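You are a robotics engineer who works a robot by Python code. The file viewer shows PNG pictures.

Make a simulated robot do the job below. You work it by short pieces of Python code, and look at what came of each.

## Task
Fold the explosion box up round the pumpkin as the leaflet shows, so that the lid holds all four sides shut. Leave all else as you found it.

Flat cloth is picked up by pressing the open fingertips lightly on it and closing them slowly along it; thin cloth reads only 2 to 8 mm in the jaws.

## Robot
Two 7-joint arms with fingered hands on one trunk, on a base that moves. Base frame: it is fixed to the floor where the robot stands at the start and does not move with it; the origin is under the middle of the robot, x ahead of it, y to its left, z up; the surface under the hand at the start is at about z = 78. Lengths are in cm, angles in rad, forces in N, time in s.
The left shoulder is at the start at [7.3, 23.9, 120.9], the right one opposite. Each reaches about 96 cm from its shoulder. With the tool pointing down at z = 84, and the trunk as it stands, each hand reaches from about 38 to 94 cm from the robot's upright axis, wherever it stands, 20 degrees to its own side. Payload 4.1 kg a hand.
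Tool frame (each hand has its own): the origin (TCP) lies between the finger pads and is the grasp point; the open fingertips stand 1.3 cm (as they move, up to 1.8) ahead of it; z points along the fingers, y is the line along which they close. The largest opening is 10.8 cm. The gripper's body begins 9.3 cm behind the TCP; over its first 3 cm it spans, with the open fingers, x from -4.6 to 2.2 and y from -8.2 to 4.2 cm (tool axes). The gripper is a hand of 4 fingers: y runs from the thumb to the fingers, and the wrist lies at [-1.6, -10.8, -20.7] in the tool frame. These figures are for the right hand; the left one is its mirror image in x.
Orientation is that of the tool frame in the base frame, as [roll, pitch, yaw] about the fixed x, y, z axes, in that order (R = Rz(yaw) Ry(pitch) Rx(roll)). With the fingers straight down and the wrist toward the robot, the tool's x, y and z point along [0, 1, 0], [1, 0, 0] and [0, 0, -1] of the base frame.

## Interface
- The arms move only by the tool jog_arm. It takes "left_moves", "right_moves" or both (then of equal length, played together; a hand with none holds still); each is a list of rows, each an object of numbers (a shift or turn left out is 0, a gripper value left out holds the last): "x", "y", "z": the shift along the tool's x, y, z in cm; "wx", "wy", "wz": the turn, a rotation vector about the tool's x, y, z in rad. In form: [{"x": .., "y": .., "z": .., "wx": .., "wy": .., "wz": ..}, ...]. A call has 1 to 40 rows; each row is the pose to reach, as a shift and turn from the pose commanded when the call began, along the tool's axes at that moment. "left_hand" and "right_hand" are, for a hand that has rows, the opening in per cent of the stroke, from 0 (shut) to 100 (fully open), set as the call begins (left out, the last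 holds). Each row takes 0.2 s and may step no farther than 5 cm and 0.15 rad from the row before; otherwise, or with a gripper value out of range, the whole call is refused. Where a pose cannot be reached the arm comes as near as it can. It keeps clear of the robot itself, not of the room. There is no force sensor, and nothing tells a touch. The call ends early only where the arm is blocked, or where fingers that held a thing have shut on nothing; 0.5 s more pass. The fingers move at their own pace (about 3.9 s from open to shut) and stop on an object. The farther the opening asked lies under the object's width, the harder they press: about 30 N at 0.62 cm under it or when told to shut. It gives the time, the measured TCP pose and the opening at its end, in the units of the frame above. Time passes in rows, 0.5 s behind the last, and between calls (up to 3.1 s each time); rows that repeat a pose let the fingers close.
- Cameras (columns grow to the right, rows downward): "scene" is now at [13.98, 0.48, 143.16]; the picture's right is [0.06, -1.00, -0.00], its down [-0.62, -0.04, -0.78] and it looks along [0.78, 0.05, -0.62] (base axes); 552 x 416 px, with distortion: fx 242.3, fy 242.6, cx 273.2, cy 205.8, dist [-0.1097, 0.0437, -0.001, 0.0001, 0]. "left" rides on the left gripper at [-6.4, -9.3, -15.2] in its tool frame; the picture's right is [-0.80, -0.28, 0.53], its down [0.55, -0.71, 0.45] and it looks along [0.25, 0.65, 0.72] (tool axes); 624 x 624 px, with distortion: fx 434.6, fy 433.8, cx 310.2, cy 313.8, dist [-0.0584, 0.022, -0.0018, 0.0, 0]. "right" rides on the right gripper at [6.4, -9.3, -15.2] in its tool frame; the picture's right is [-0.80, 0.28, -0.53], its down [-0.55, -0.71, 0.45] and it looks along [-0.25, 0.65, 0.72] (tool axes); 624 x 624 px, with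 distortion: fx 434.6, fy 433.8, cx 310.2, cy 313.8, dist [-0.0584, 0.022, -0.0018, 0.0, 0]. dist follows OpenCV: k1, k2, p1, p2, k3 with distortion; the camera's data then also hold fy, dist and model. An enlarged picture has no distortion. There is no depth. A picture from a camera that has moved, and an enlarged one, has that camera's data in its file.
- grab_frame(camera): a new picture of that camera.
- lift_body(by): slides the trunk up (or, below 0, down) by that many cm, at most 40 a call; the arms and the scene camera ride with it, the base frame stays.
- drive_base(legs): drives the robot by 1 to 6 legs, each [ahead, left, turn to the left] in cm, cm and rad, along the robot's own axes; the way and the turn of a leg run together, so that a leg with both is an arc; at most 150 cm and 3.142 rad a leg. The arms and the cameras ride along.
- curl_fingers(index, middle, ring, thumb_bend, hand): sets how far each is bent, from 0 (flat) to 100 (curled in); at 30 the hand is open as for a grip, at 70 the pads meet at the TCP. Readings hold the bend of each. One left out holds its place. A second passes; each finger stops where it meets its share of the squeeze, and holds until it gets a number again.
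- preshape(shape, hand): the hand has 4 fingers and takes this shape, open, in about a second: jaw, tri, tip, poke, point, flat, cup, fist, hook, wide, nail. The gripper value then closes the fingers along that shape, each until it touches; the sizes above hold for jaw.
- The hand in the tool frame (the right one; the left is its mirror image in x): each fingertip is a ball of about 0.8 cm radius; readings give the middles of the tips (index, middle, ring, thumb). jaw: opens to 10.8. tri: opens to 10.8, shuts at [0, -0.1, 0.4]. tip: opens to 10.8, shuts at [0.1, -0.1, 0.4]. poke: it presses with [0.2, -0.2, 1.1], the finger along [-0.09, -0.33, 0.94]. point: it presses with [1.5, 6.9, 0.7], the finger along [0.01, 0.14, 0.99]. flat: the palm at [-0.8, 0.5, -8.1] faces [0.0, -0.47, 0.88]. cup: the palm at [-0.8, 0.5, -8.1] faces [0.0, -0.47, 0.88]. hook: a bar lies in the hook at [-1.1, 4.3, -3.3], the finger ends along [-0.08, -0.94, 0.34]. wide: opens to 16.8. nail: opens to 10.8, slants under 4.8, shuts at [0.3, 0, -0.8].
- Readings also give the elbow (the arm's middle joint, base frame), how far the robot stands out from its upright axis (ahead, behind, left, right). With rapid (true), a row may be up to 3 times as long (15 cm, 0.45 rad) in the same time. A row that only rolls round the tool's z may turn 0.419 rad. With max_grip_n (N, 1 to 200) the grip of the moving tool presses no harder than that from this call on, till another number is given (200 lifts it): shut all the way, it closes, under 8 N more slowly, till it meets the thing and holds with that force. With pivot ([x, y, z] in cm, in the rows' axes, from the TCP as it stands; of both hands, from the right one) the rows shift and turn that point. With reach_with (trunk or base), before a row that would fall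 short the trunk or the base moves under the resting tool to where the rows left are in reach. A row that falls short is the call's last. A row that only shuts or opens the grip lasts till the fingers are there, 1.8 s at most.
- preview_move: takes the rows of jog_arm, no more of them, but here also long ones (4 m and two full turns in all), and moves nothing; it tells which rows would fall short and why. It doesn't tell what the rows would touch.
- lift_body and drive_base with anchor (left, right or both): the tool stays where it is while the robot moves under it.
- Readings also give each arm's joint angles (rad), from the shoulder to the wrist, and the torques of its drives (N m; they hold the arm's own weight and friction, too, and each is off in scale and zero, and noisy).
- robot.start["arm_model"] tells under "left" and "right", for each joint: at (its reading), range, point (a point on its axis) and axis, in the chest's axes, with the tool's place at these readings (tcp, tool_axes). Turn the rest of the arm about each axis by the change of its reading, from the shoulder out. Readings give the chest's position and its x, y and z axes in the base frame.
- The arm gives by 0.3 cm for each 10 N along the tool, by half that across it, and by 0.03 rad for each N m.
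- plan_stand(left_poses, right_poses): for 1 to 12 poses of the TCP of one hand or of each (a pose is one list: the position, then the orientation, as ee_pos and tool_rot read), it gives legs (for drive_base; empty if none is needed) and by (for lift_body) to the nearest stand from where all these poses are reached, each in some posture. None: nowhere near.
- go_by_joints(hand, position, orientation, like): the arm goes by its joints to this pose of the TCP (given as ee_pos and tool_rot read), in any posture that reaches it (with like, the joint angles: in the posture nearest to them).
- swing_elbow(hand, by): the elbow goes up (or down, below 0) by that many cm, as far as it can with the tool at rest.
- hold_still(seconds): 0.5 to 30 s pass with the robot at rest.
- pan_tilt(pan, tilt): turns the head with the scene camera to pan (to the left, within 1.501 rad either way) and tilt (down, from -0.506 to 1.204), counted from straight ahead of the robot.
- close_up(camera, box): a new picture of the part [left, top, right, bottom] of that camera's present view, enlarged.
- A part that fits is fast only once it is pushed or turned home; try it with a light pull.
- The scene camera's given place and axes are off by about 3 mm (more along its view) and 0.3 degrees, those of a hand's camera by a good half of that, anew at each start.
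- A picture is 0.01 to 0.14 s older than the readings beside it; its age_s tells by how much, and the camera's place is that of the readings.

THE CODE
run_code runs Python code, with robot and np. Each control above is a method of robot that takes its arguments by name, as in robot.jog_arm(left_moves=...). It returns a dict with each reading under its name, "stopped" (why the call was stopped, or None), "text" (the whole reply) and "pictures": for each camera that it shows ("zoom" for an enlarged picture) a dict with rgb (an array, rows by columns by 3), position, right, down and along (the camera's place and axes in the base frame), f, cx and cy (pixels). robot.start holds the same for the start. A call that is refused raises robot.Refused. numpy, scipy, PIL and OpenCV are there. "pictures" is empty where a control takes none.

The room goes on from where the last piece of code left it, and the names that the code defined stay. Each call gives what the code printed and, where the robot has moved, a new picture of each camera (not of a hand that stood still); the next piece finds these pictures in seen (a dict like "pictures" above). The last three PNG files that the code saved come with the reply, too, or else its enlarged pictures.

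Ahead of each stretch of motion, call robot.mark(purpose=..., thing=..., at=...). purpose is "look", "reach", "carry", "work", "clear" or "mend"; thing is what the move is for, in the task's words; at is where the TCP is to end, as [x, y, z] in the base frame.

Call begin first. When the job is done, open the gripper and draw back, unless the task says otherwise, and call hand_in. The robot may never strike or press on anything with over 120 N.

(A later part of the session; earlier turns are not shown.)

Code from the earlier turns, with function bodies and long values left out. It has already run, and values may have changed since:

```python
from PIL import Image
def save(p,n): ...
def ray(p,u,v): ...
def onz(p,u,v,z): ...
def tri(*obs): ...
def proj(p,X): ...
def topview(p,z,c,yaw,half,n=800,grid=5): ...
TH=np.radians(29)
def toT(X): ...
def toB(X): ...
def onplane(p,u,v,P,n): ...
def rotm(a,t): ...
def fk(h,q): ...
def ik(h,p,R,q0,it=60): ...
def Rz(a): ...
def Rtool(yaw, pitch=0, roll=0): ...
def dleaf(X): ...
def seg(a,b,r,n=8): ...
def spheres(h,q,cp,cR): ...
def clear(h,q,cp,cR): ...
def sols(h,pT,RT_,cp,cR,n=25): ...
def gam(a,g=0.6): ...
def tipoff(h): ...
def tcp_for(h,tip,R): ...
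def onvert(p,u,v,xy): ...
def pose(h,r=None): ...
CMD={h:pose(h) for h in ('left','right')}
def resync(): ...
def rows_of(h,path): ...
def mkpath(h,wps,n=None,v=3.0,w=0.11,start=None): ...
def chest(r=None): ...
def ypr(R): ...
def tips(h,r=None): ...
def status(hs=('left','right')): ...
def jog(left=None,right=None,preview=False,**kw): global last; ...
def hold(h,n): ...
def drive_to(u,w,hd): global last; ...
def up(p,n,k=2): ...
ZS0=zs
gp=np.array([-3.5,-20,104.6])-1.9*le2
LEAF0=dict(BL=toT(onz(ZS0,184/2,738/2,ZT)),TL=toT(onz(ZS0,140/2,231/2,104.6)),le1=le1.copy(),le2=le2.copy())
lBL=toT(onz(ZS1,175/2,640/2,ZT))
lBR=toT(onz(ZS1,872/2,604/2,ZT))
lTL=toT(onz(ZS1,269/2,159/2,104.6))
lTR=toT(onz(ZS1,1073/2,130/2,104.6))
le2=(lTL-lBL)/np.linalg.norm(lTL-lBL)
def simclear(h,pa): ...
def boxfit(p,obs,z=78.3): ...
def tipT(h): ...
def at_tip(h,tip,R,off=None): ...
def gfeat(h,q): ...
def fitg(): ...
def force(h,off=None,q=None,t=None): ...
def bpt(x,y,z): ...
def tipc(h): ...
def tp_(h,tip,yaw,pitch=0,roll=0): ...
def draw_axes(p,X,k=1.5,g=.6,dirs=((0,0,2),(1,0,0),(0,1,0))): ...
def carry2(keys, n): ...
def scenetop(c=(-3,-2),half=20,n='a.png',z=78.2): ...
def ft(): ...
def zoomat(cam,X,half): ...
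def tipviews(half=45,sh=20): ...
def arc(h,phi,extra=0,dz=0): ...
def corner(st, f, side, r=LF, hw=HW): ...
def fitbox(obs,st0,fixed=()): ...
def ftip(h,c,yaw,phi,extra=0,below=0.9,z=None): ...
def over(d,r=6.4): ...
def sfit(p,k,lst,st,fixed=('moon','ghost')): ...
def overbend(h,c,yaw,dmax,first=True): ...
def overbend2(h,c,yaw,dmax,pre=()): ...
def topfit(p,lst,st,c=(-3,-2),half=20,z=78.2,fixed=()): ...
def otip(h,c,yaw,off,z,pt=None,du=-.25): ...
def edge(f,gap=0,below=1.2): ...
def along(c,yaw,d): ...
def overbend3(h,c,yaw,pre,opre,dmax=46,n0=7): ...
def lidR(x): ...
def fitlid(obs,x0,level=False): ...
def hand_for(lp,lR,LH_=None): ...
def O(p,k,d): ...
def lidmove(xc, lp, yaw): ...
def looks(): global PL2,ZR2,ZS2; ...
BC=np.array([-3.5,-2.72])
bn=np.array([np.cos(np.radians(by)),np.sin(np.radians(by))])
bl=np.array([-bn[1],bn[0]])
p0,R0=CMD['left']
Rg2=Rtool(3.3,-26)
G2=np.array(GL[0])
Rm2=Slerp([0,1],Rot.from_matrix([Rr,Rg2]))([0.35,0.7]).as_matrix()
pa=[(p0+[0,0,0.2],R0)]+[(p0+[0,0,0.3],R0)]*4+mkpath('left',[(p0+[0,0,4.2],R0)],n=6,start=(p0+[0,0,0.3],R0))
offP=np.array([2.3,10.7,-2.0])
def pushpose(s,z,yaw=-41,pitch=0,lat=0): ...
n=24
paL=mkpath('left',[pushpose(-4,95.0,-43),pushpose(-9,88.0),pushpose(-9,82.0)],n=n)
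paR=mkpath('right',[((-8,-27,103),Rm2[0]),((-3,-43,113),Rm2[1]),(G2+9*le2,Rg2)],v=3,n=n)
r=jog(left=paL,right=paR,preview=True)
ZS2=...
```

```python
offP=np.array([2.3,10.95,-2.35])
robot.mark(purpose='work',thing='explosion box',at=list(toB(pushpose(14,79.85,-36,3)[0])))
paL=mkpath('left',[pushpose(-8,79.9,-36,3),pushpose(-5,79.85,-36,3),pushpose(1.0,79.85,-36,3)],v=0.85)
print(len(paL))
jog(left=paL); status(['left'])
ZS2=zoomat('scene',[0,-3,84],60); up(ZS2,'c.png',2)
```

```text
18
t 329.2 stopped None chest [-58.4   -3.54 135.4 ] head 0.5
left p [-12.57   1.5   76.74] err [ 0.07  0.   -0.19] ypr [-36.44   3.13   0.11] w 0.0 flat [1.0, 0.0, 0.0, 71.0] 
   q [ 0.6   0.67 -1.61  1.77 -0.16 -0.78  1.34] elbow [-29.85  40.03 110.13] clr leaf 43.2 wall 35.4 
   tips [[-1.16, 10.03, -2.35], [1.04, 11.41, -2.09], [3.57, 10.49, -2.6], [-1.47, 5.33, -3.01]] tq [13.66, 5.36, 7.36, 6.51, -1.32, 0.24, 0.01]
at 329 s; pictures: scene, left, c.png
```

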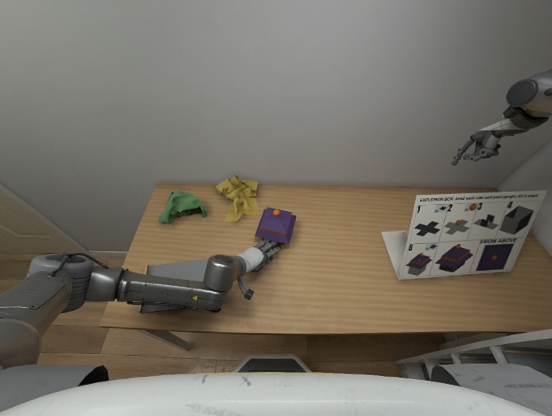

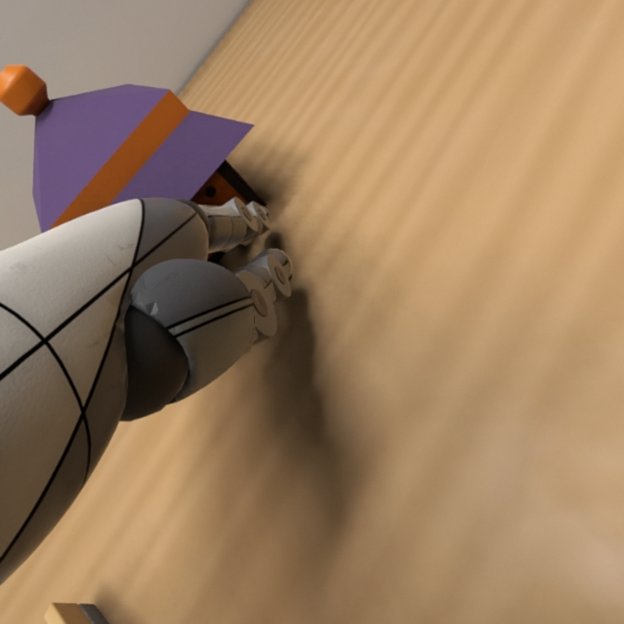

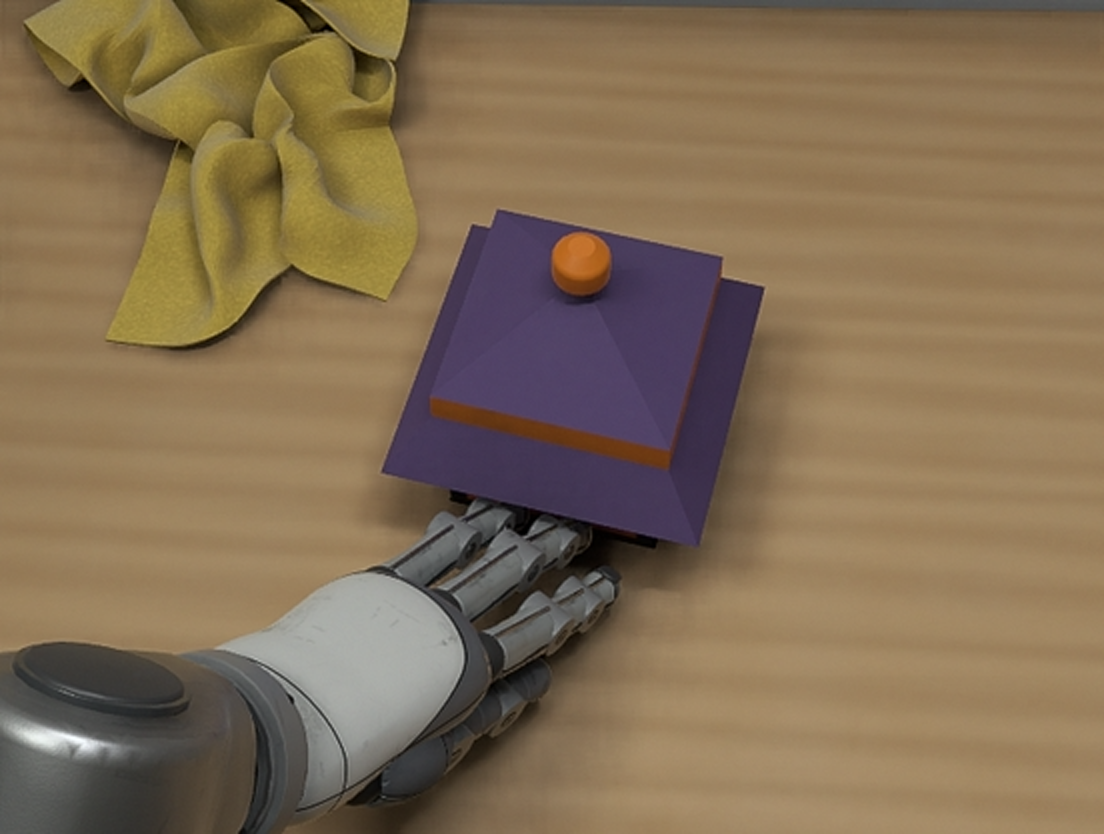

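```python
paL=mkpath('left',[pushpose(13.8,79.95,-36,3)],v=1.0)
jog(left=paL); status(['left'])
pk=(np.array([-13,24,93.]),Rtool(-38,3))
robot.mark(purpose='clear',thing='explosion box',at=list(toB(pk[0])))
paL=mkpath('left',[pushpose(9.5,80.1,-36,3),pushpose(4,86,-36,3,3),pk],v=2.2)
jog(left=paL); status(['left'])
ZS2=zoomat('scene',[14,-8,84],48); up(ZS2,'c.png',2)
ZL2=zoomat('left',[14,-8,84],100); up(ZL2,'b.png',1.5)
```

```text
t 332.8 stopped None chest [-58.39  -3.56 135.32] head 0.5
left p [-0.07 -2.05 76.96] err [ 0.26 -0.02 -0.07] ypr [-36.49   3.07   0.06] w 0.0 flat [1.0, 0.0, 0.0, 71.0] 
   q [ 0.79  0.51 -1.59  1.45  0.1  -0.6   1.25] elbow [-23.49  33.32 111.65] clr leaf 40.4 wall 23.1 
   tips [[-1.21, 10.16, -2.34], [1.04, 11.41, -2.09], [3.57, 10.49, -2.6], [-1.47, 5.33, -3.01]] tq [18.26, 4.23, 8.85, 4.78, -1.16, 0.19, 0.01]
t 337.2 stopped None chest [-58.56  -3.26 135.42] head 0.5
left p [-12.79  23.99  92.96] err [ 0.21 -0.01 -0.04] ypr [-37.98   3.24   0.06] w 0.0 flat [0.0, 0.0, 0.0, 71.0] 
   q [ 0.69  1.4  -1.57  2.2  -0.01 -0.44  1.23] elbow [-38.11  56.44 130.48] clr leaf 65.6 wall 35.9 
   tips [[-1.3, 10.22, -2.45], [1.04, 11.41, -2.09], [3.57, 10.49, -2.6], [-1.47, 5.33, -3.01]] tq [11.84, 12.59, 7.53, 4.01, -0.79, 0.15, -0.04]
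at 337 s; pictures: scene, left, c.png, b.png
```

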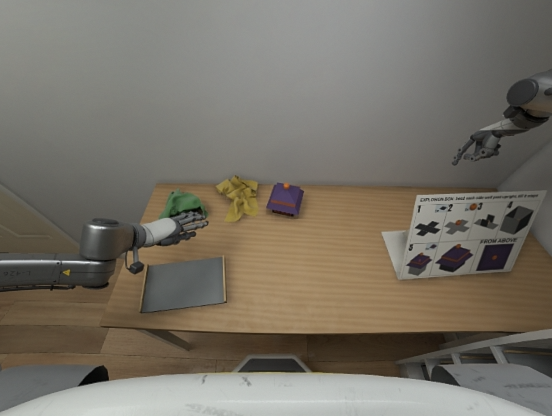

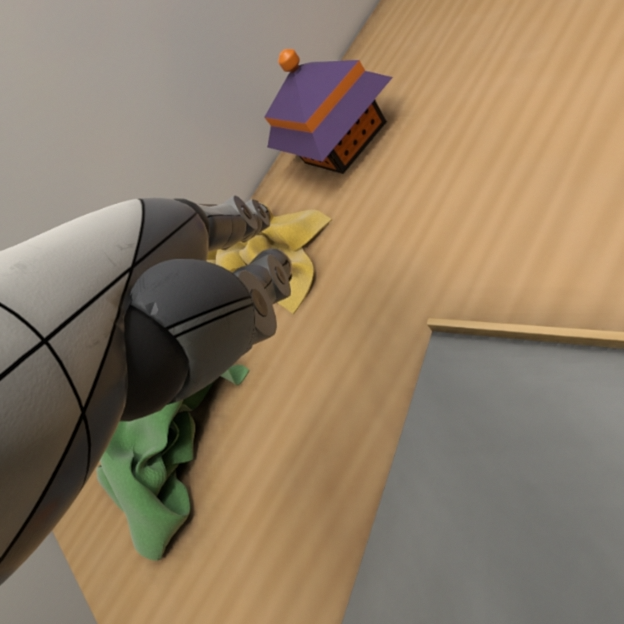

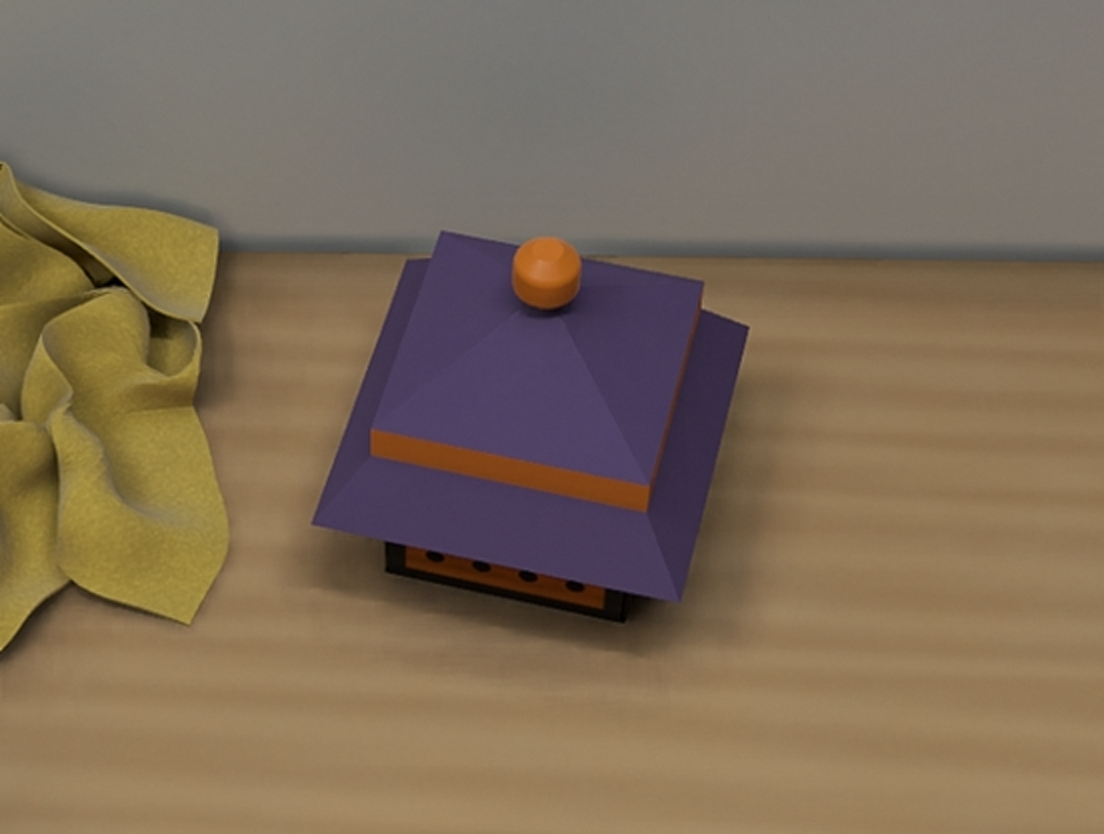

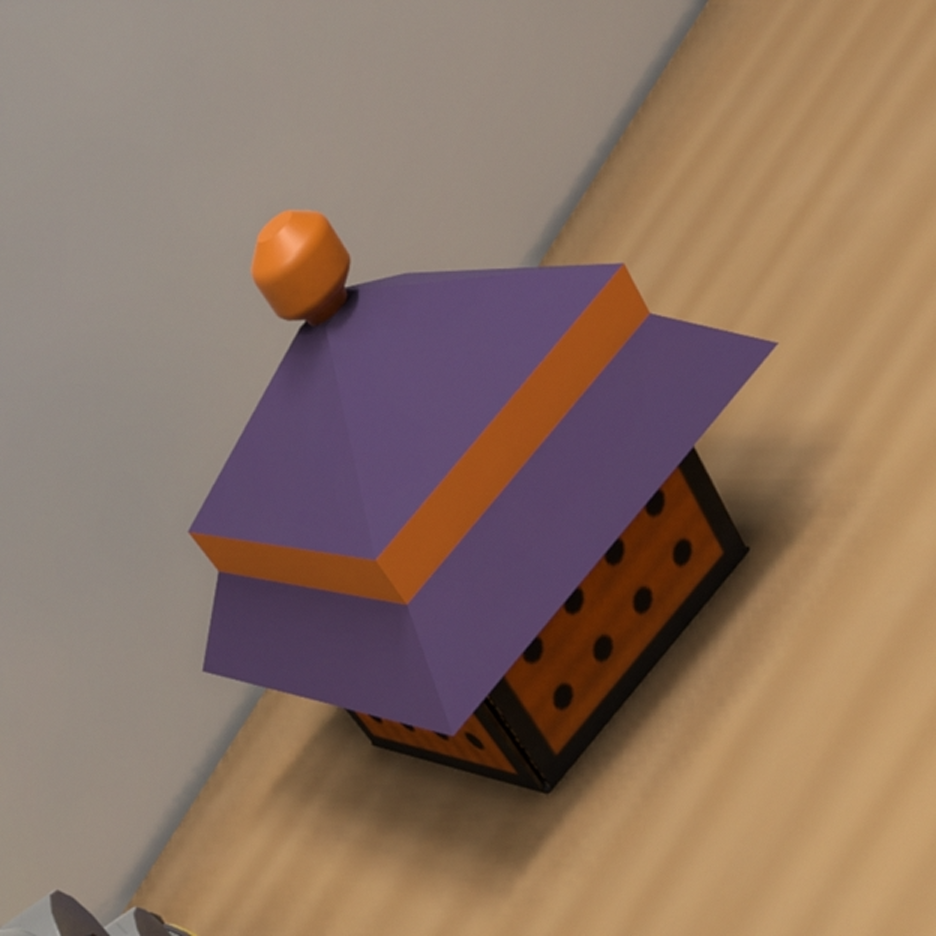

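```python
oL=O(ZL2,1.5,dict(r_nr=(778,343),r_nl=(450,735),r_fl=(202,670),b_nr=(624,263),b_nl=(377,559),b_fl=(188,532)))
oS=O(ZS2,2,dict(r_nl=(311,523),r_nr=(681,602),r_fr=(750,327),r_fl=(405,261),b_nl=(371,429),b_nr=(650,486),b_fr=(704,282),b_fl=(441,231)))
for o in (oL,oS,oL+oS): x=fitlid(o,[14,-8,83,-15,0,0])
ZLf=zoomat('scene',[-8,-64,92],95); up(ZLf,'a.png',2)
print(proj(ZLf,toB([lBL,lBR,lTL,lTR]))*2)
print(LEAF0, gp)
pR=robot.grab_frame(camera='right')['pictures']['right']; 
im=Image.fromarray(pR['rgb']).resize((936,936)); from PIL import ImageDraw; d=ImageDraw.Draw(im)
for X in np.linspace(lTL,lTR,12):
    a,b=proj(pR,toB(X))[0]*1.5; d.ellipse([a-3,b-3,a+3,b+3],outline='red')
im.save('b.png')
```

```text
lid [ 15.02  -8.03  82.69 -14.53  -0.03   0.21] bias [-0. -0. -0.] cost 1.6
lid [ 15.01  -7.61  82.53 -14.31   0.62   0.18] bias [-0. -0. -0.] cost 2.6
lid [ 14.97  -7.79  82.63 -14.38   0.29   0.3 ] bias [-0.03 -0.18  0.08  0.03  0.18 -0.08] cost 8.2
[[ 211.79  648.56]
 [ 873.66  615.2 ]
 [ 309.4   181.25]
 [1079.42  155.24]]
{'BL': array([-21.28,  -5.05,  78.37]), 'TL': array([ -6.48,  -2.62, 104.6 ]), 'le1': array([ 0.17, -0.99,  0.  ]), 'le2': array([0.48, 0.08, 0.88])} [ -4.4  -20.15 102.94]
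at 337 s; pictures: a.png, b.png
```

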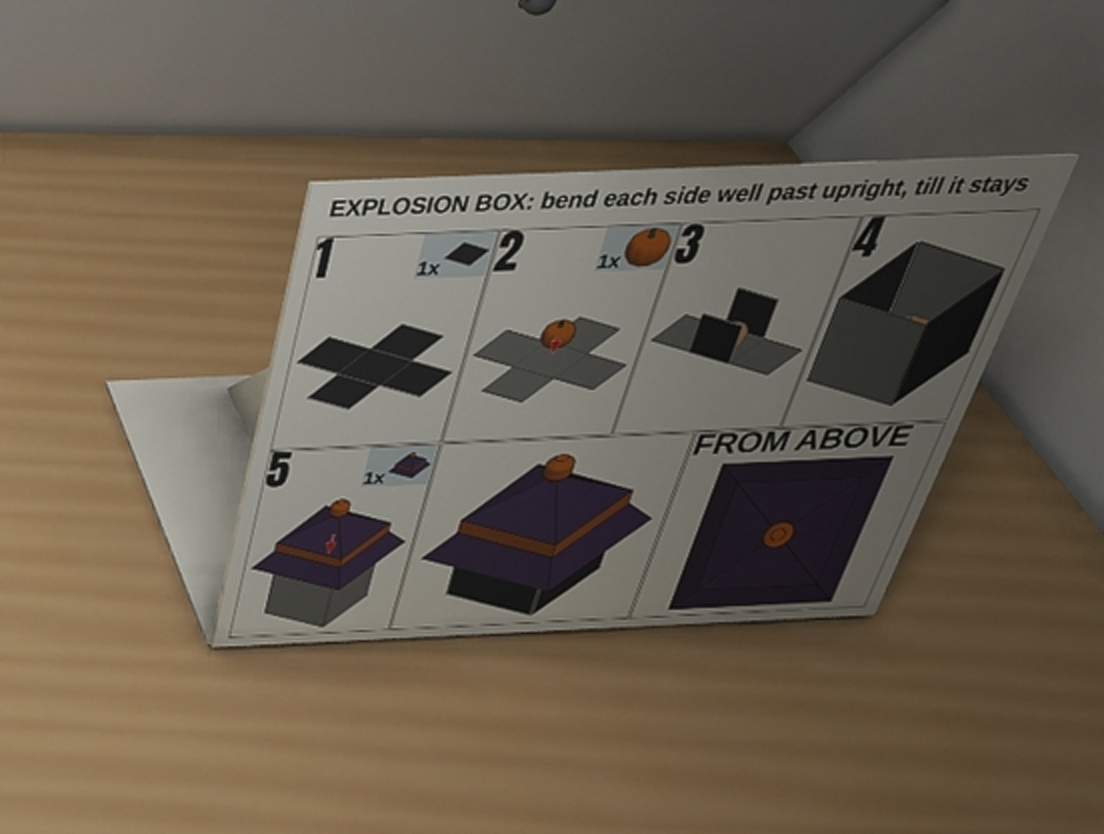

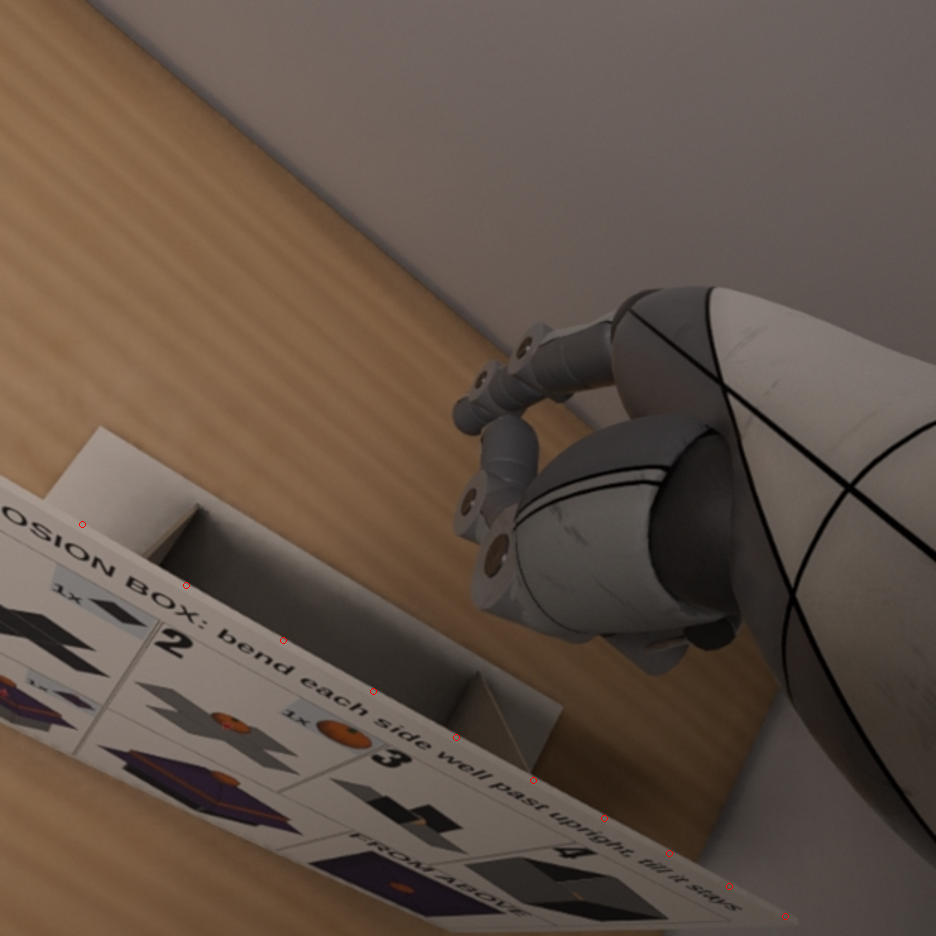

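```python
G2=np.array([-1.6,-61.8,102.98]); Rg2=Rtool(3.2,-26)
robot.mark(purpose='reach',thing='leaflet',at=list(toB(G2)))
last=robot.preshape(shape='jaw',hand='right')
pa=mkpath('right',[(G2,Rg2)],n=13)
jog(right=pa,right_hand=22,max_grip_n=30); status(['right'])
Fr0=force('right',[0,0,0]); print(Fr0)
pa=mkpath('right',[(np.array(gp)+[-0.1,0,0.05],Rg2)],v=2)
jog(right=pa,preview=True);
```

```text
t 341.2 stopped None chest [-58.48  -3.32 135.33] head 0.5
right p [ -1.53 -61.9  102.88] err [ 0.07 -0.1  -0.1 ] ypr [  3.27 -26.1    0.23] w 2.34 jaw [61.0, 61.0, 61.0, 61.0] 
   q [ 1.03  1.49 -1.37  1.53  1.64 -0.98  0.22] elbow [-34.32 -62.18 138.46] clr leaf 2.0 wall 21.2 
   tips [[0.91, 1.89, 0.5], [-0.99, 2.01, 0.36], [-2.69, 2.02, -0.02], [-0.12, -2.03, 0.26]] tq [16.07, 15.83, 8.31, -1.85, -0.94, 0.11, 0.07]
[ 0.59 -0.62 -1.09]
every row is in reach
right fingertips at the last pose, as now bent (base frame): [[84.7, -18.2, 101.6], [85.9, -19.7, 101.6], [86.9, -21.1, 102.0], [82.4, -20.9, 103.5]]
at 341 s; pictures: scene, right
```

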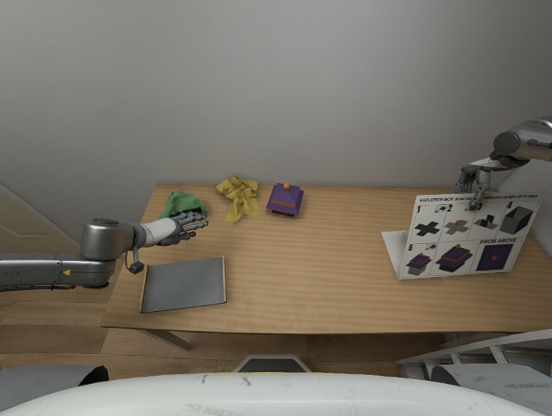

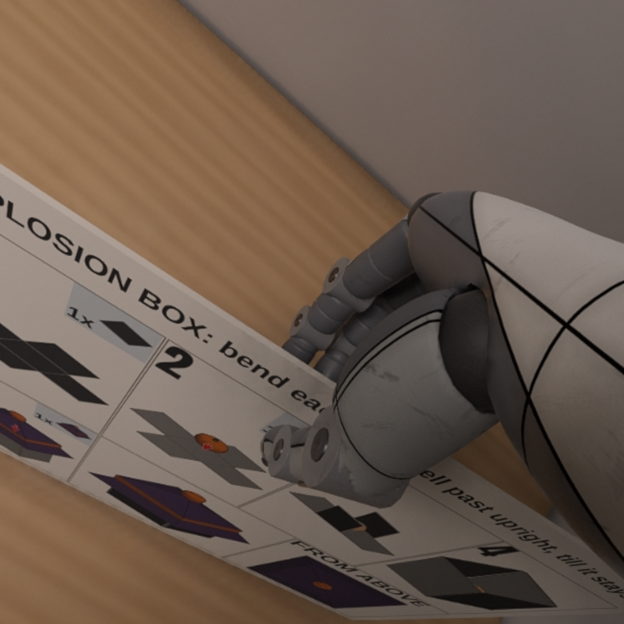

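```python
jog(right=hold('right',1),right_hand=0,max_grip_n=30); status(['right']); print(force('right',[0,0,0])-Fr0)
robot.mark(purpose='carry',thing='leaflet',at=list(toB(gp)))
G3=np.array(gp)+[-0.1,0,0.05]
pa=mkpath('right',[(G2+(G3-G2)*0.68,Rtool(5,-26))],v=1.8)
jog(right=pa); status(['right']); print(force('right',[0,0,0])-Fr0)
ZLf=zoomat('scene',[-10,-36,92],110); up(ZLf,'a.png',2)
PLf=robot.grab_frame(camera='left')['pictures']['left']; up(PLf,'b.png',1.5)
```

```text
t 343.1 stopped None chest [-58.48  -3.35 135.33] head 0.5
right p [ -1.54 -61.92 102.84] err [ 0.06 -0.12 -0.14] ypr [  3.44 -25.99   0.34] w 0.0 jaw [70.0, 71.0, 71.0, 69.0] 
   q [ 1.03  1.49 -1.37  1.53  1.64 -0.98  0.22] elbow [-34.49 -61.96 138.66] clr leaf 2.0 wall 21.2 
   tips [[0.86, 0.55, 0.38], [-1.15, 0.54, 0.44], [-2.8, 0.54, 0.06], [0.09, -0.8, 0.14]] tq [16.57, 16.09, 8.83, -2.44, -0.89, 0.08, 0.09]
[ 0.29 -0.26 -1.42]
t 348.2 stopped None chest [-58.46  -3.34 135.46] head 0.5
right p [ -3.48 -33.34 102.93] err [ 0.09  0.14 -0.05] ypr [  5.22 -26.05   0.29] w 0.0 jaw [71.0, 71.0, 71.0, 69.0] 
   q [ 1.13  1.28 -1.4   2.09  1.23 -1.15  1.04] elbow [-27.76 -58.19 136.18] clr leaf 7.4 wall 23.2 
   tips [[0.77, 0.49, 0.4], [-0.98, 0.48, 0.4], [-2.73, 0.52, -0.04], [0.09, -0.8, 0.14]] tq [17.41, 11.01, 8.89, 0.59, -1.25, -0.03, 0.11]
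[-0.15  0.76  0.51]
at 348 s; pictures: scene, right, a.png, b.png
```

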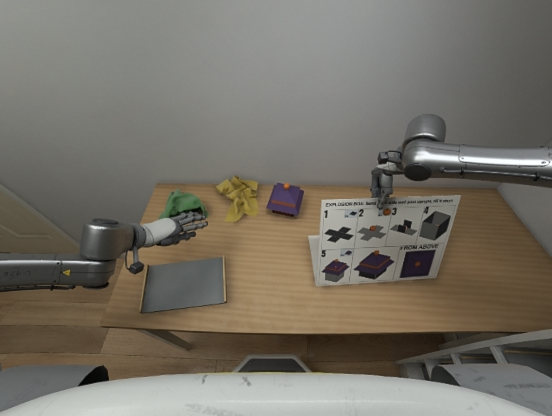

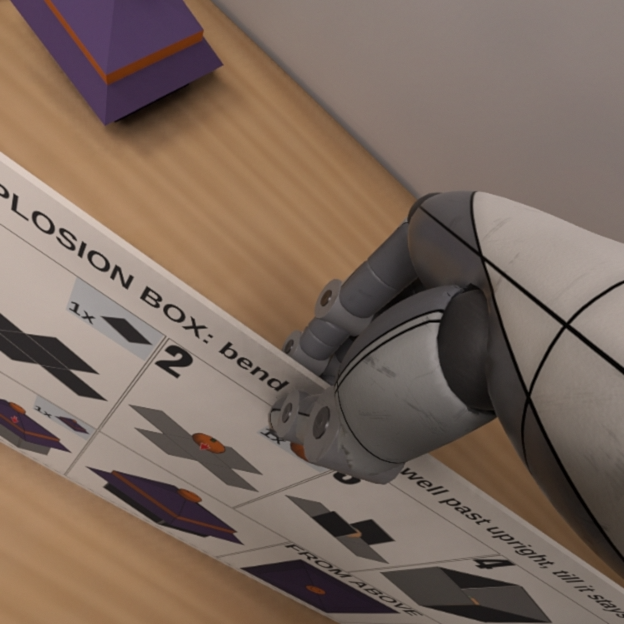

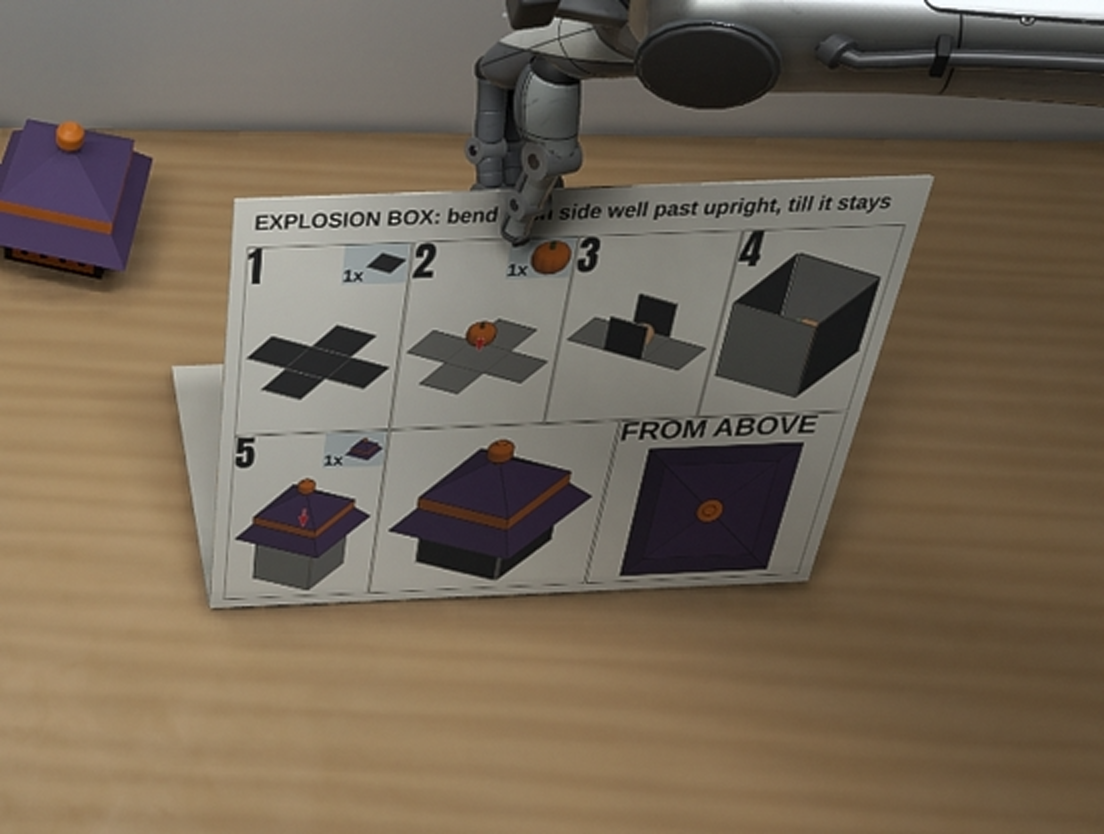

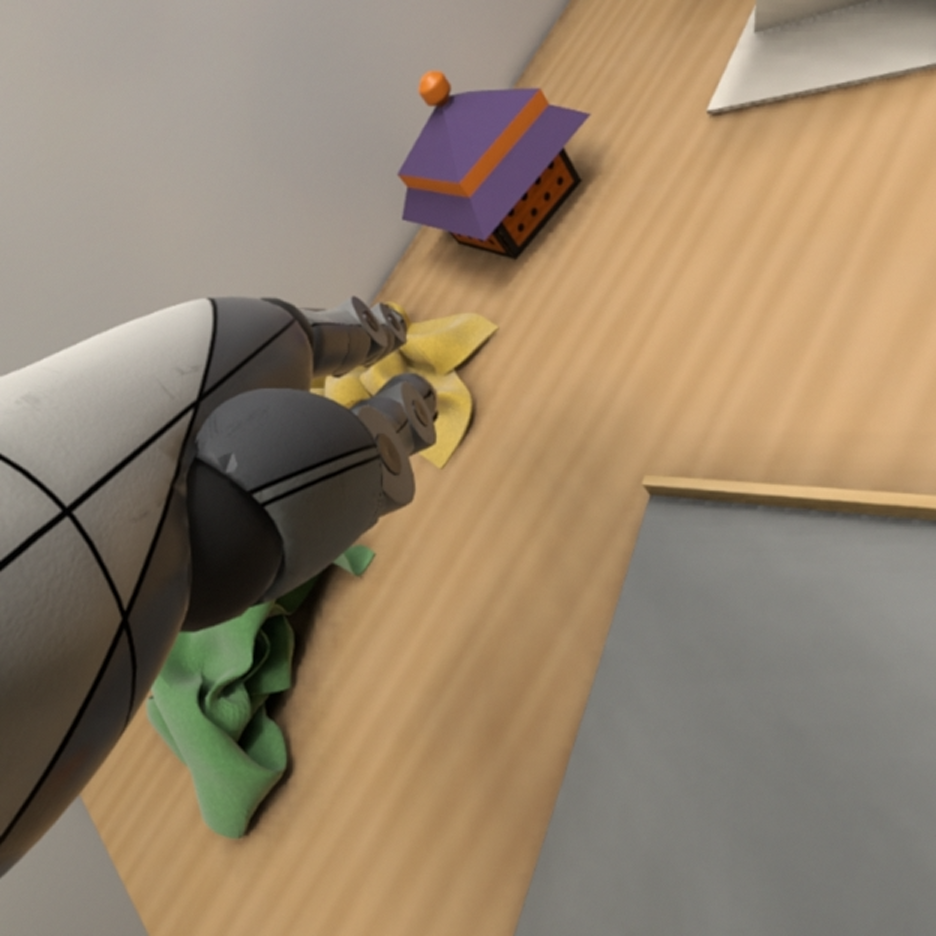

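```python
def lf(p,k,BL,BR,TL,TR):
    P=[toT(onz(p,(a+.5)/k-.5,(b+.5)/k-.5,z)) for (a,b),z in ((BL,78.37),(BR,78.37),(TL,104.6),(TR,104.6))]
    y=[np.degrees(np.arctan2((b-a)[0],-(b-a)[1])) for a,b in (P[:2],P[2:])]; print(np.array(P),y); return np.array(P),np.mean(y)
P,y=lf(ZLf,2,(211,608),(807,581),(235,198),(933,175))
print('orig from ZS0',toT(onz(ZS0,138/1.5,553/1.5,78.37)),toT(onz(ZS0,105/1.5,173/1.5,104.6)),toT(onz(ZS0,460/1.5,127/1.5,104.6)),toT(onz(ZS0,580/1.5,484/1.5,78.37)))
dy=9.6-y; Rz_=Rz(np.radians(dy)); pc,Rc=CMD['right']
mid=(P[0]+P[2])/2; mid0=(LEAF0['BL']+LEAF0['TL'])/2
G4=mid0+Rz_@(pc-mid); G4[2]=102.98; R4=Rz_@Rc; print(G4,dy)
pa=mkpath('right',[(G4,R4)],v=1.5)
jog(right=pa,preview=True);
```

```text
[[-18.17 -16.96  78.37]
 [-15.94 -58.82  78.37]
 [ -3.27 -16.21 104.6 ]
 [ -1.15 -58.14 104.6 ]] [np.float64(3.052430201426879), np.float64(2.899442560617413)]
orig from ZS0 [-21.24  -5.05  78.37] [ -6.47  -2.62 104.6 ] [ -2.74 -25.08 104.6 ] [-16.01 -37.93  78.37]
[ -4.83 -19.8  102.98] 6.6240636189778535
every row is in reach
right fingertips at the last pose, as now bent (base frame): [[83.2, -18.8, 102.3], [84.4, -20.2, 102.3], [85.6, -21.3, 102.7], [82.8, -20.0, 103.0]]
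at 348 s; pictures: scene
```

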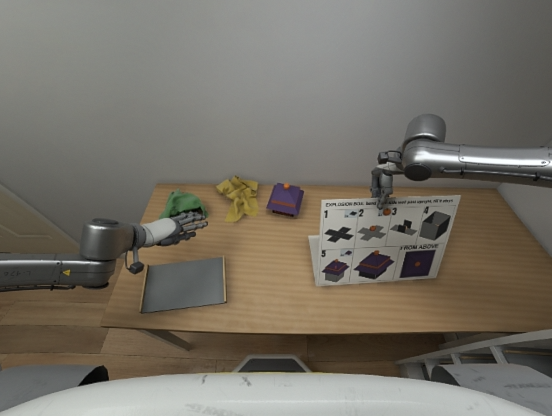

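```python
jog(right=pa); status(['right']); print(force('right',[0,0,0])-Fr0)
ZLf=zoomat('scene',[-10,-22,92],120)
im=Image.fromarray(ZLf['rgb']).resize((1104,832),Image.BICUBIC); d=ImageDraw.Draw(im)
for X in (LEAF0['BL'],LEAF0['TL'],LEAF0['BL']+41.95*LEAF0['le1'],LEAF0['TL']+41.95*LEAF0['le1']):
    a,b=proj(ZLf,toB(X))[0]*2; d.ellipse([a-5,b-5,a+5,b+5],outline='red')
im.save('a.png')
ZR3=zoomat('right',[15,-8,84],110); up(ZR3,'b.png',1.3)
```

```text
t 351.6 stopped None chest [-58.52  -3.31 135.38] head 0.5
right p [ -4.72 -19.85 102.86] err [ 0.12 -0.06 -0.12] ypr [ 11.41 -26.22   0.06] w 0.0 jaw [71.0, 71.0, 71.0, 69.0] 
   q [ 1.2   1.02 -1.42  2.14  1.16 -1.27  1.24] elbow [-20.59 -51.63 133.14] clr leaf 20.5 wall 24.4 
   tips [[0.77, 0.49, 0.4], [-0.98, 0.48, 0.4], [-2.79, 0.43, -0.07], [0.09, -0.8, 0.14]] tq [19.51, 8.89, 9.2, 0.68, -1.31, -0.26, 0.09]
[-0.27  1.63  0.32]
at 352 s; pictures: scene, right, a.png, b.png
```

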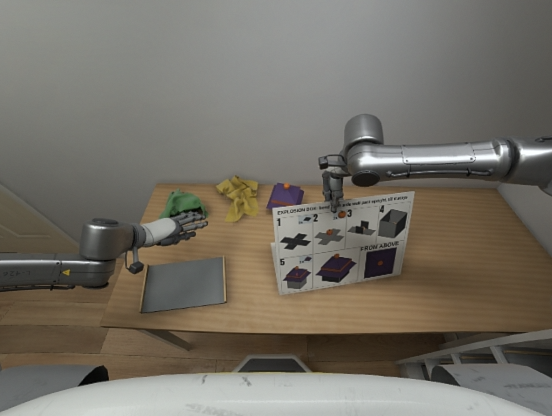

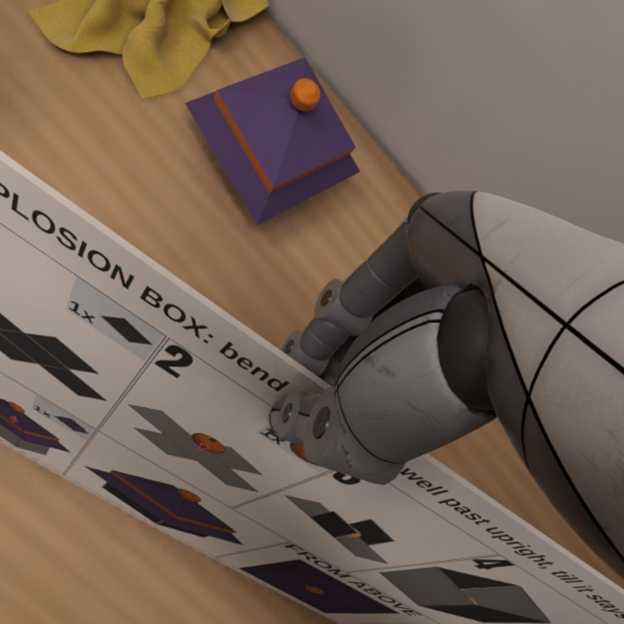

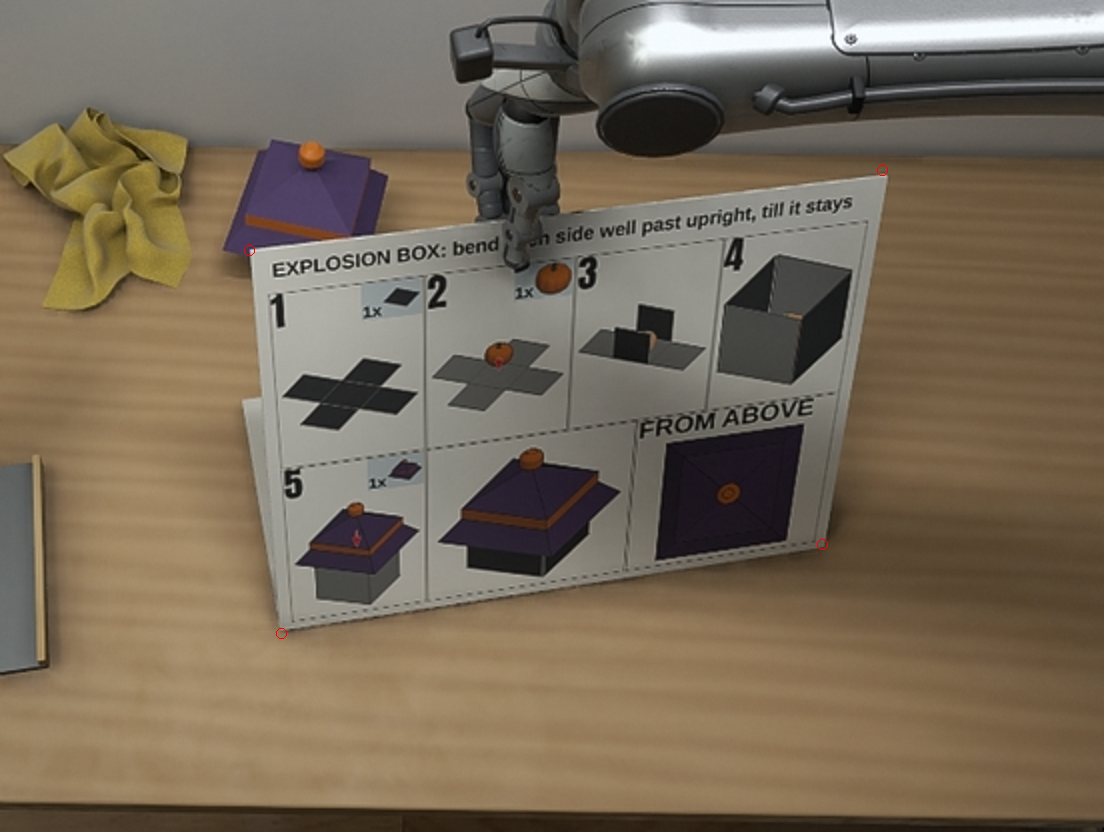

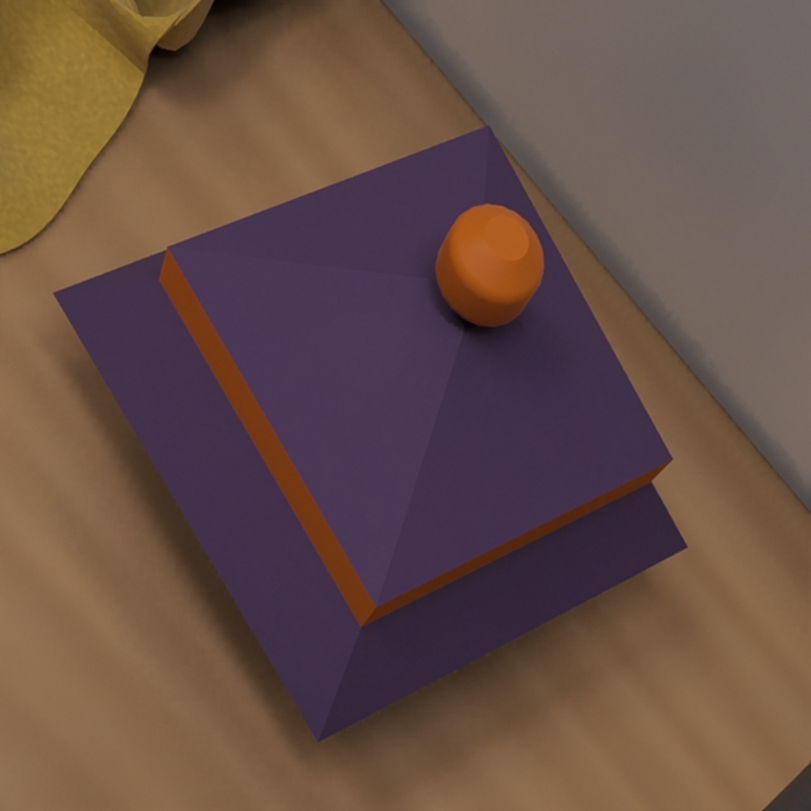

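```python
e2=LEAF0['le2']; end=np.array([-6,-26,119.])
pa=hold('right',4)+mkpath('right',[(G4+7*e2,R4),(end,Rtool(12,-10))],v=1.6)
r=jog(right=pa,preview=True)
if 'every row is in reach' in r['text']:
    robot.mark(purpose='clear',thing='leaflet',at=list(toB(end)))
    jog(right=pa,right_hand=100); status()
    ZLf=zoomat('scene',[-5,0,86],190)
    im=Image.fromarray(ZLf['rgb']).resize((1104,832),Image.BICUBIC); d=ImageDraw.Draw(im)
    for X in (LEAF0['BL'],LEAF0['TL'],LEAF0['BL']+41.95*LEAF0['le1'],LEAF0['TL']+41.95*LEAF0['le1']):
        a,b=proj(ZLf,toB(X))[0]*2; d.ellipse([a-5,b-5,a+5,b+5],outline='red')
    im.save('a.png')
    s0=robot.start['pictures']['scene']; s1=robot.grab_frame(camera='scene')['pictures']['scene']
    Image.fromarray(np.hstack([topview(s,78.8,toB([0,12,0])[:2],TH,45,700) for s in (s0,s1)])).save('b.png')
    ZL2=zoomat('left',[15,-8,84],90); up(ZL2,'c.png',1.5)
```

```text
every row is in reach
right fingertips at the last pose, as now bent (base frame): [[85.3, -24.7, 118.4], [86.4, -26.1, 118.4], [87.6, -27.4, 118.8], [84.8, -26.0, 118.8]]
t 358.9 stopped None chest [-58.55  -3.31 135.41] head 0.5
left p [-12.74  24.09  92.78] err [ 0.26  0.09 -0.22] ypr [-37.93   3.19   0.  ] w 10.36 flat [1.0, 0.0, 0.0, 71.0] 
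   q [ 0.69  1.4  -1.57  2.19 -0.   -0.44  1.23] elbow [-38.27  56.28 130.45] clr leaf 65.6 wall 35.8 
   tips [[-1.19, 10.3, -2.68], [1.04, 11.41, -2.09], [3.57, 10.49, -2.6], [-1.47, 5.33, -3.01]] tq [11.86, 12.42, 7.94, 4.18, -0.77, 0.23, -0.05]
right p [ -5.88 -26.01 119.01] err [ 0.12 -0.01  0.01] ypr [ 12.15 -10.06   0.11] w 10.54 jaw [30.0, 30.0, 30.0, 31.0] 
   q [ 1.31  1.4  -1.23  2.43  1.21 -1.25  1.21] elbow [-29.49 -59.2  142.59] clr leaf 24.5 wall 27.6 
   tips [[0.85, 6.1, 0.39], [-0.98, 6.09, 0.4], [-2.75, 6.19, 0.02], [-0.71, -6.09, 0.17]] tq [15.77, 6.7, 7.8, -1.35, -1.56, 0.01, 0.07]
at 359 s; pictures: scene, right, left, a.png, b.png, c.png
```

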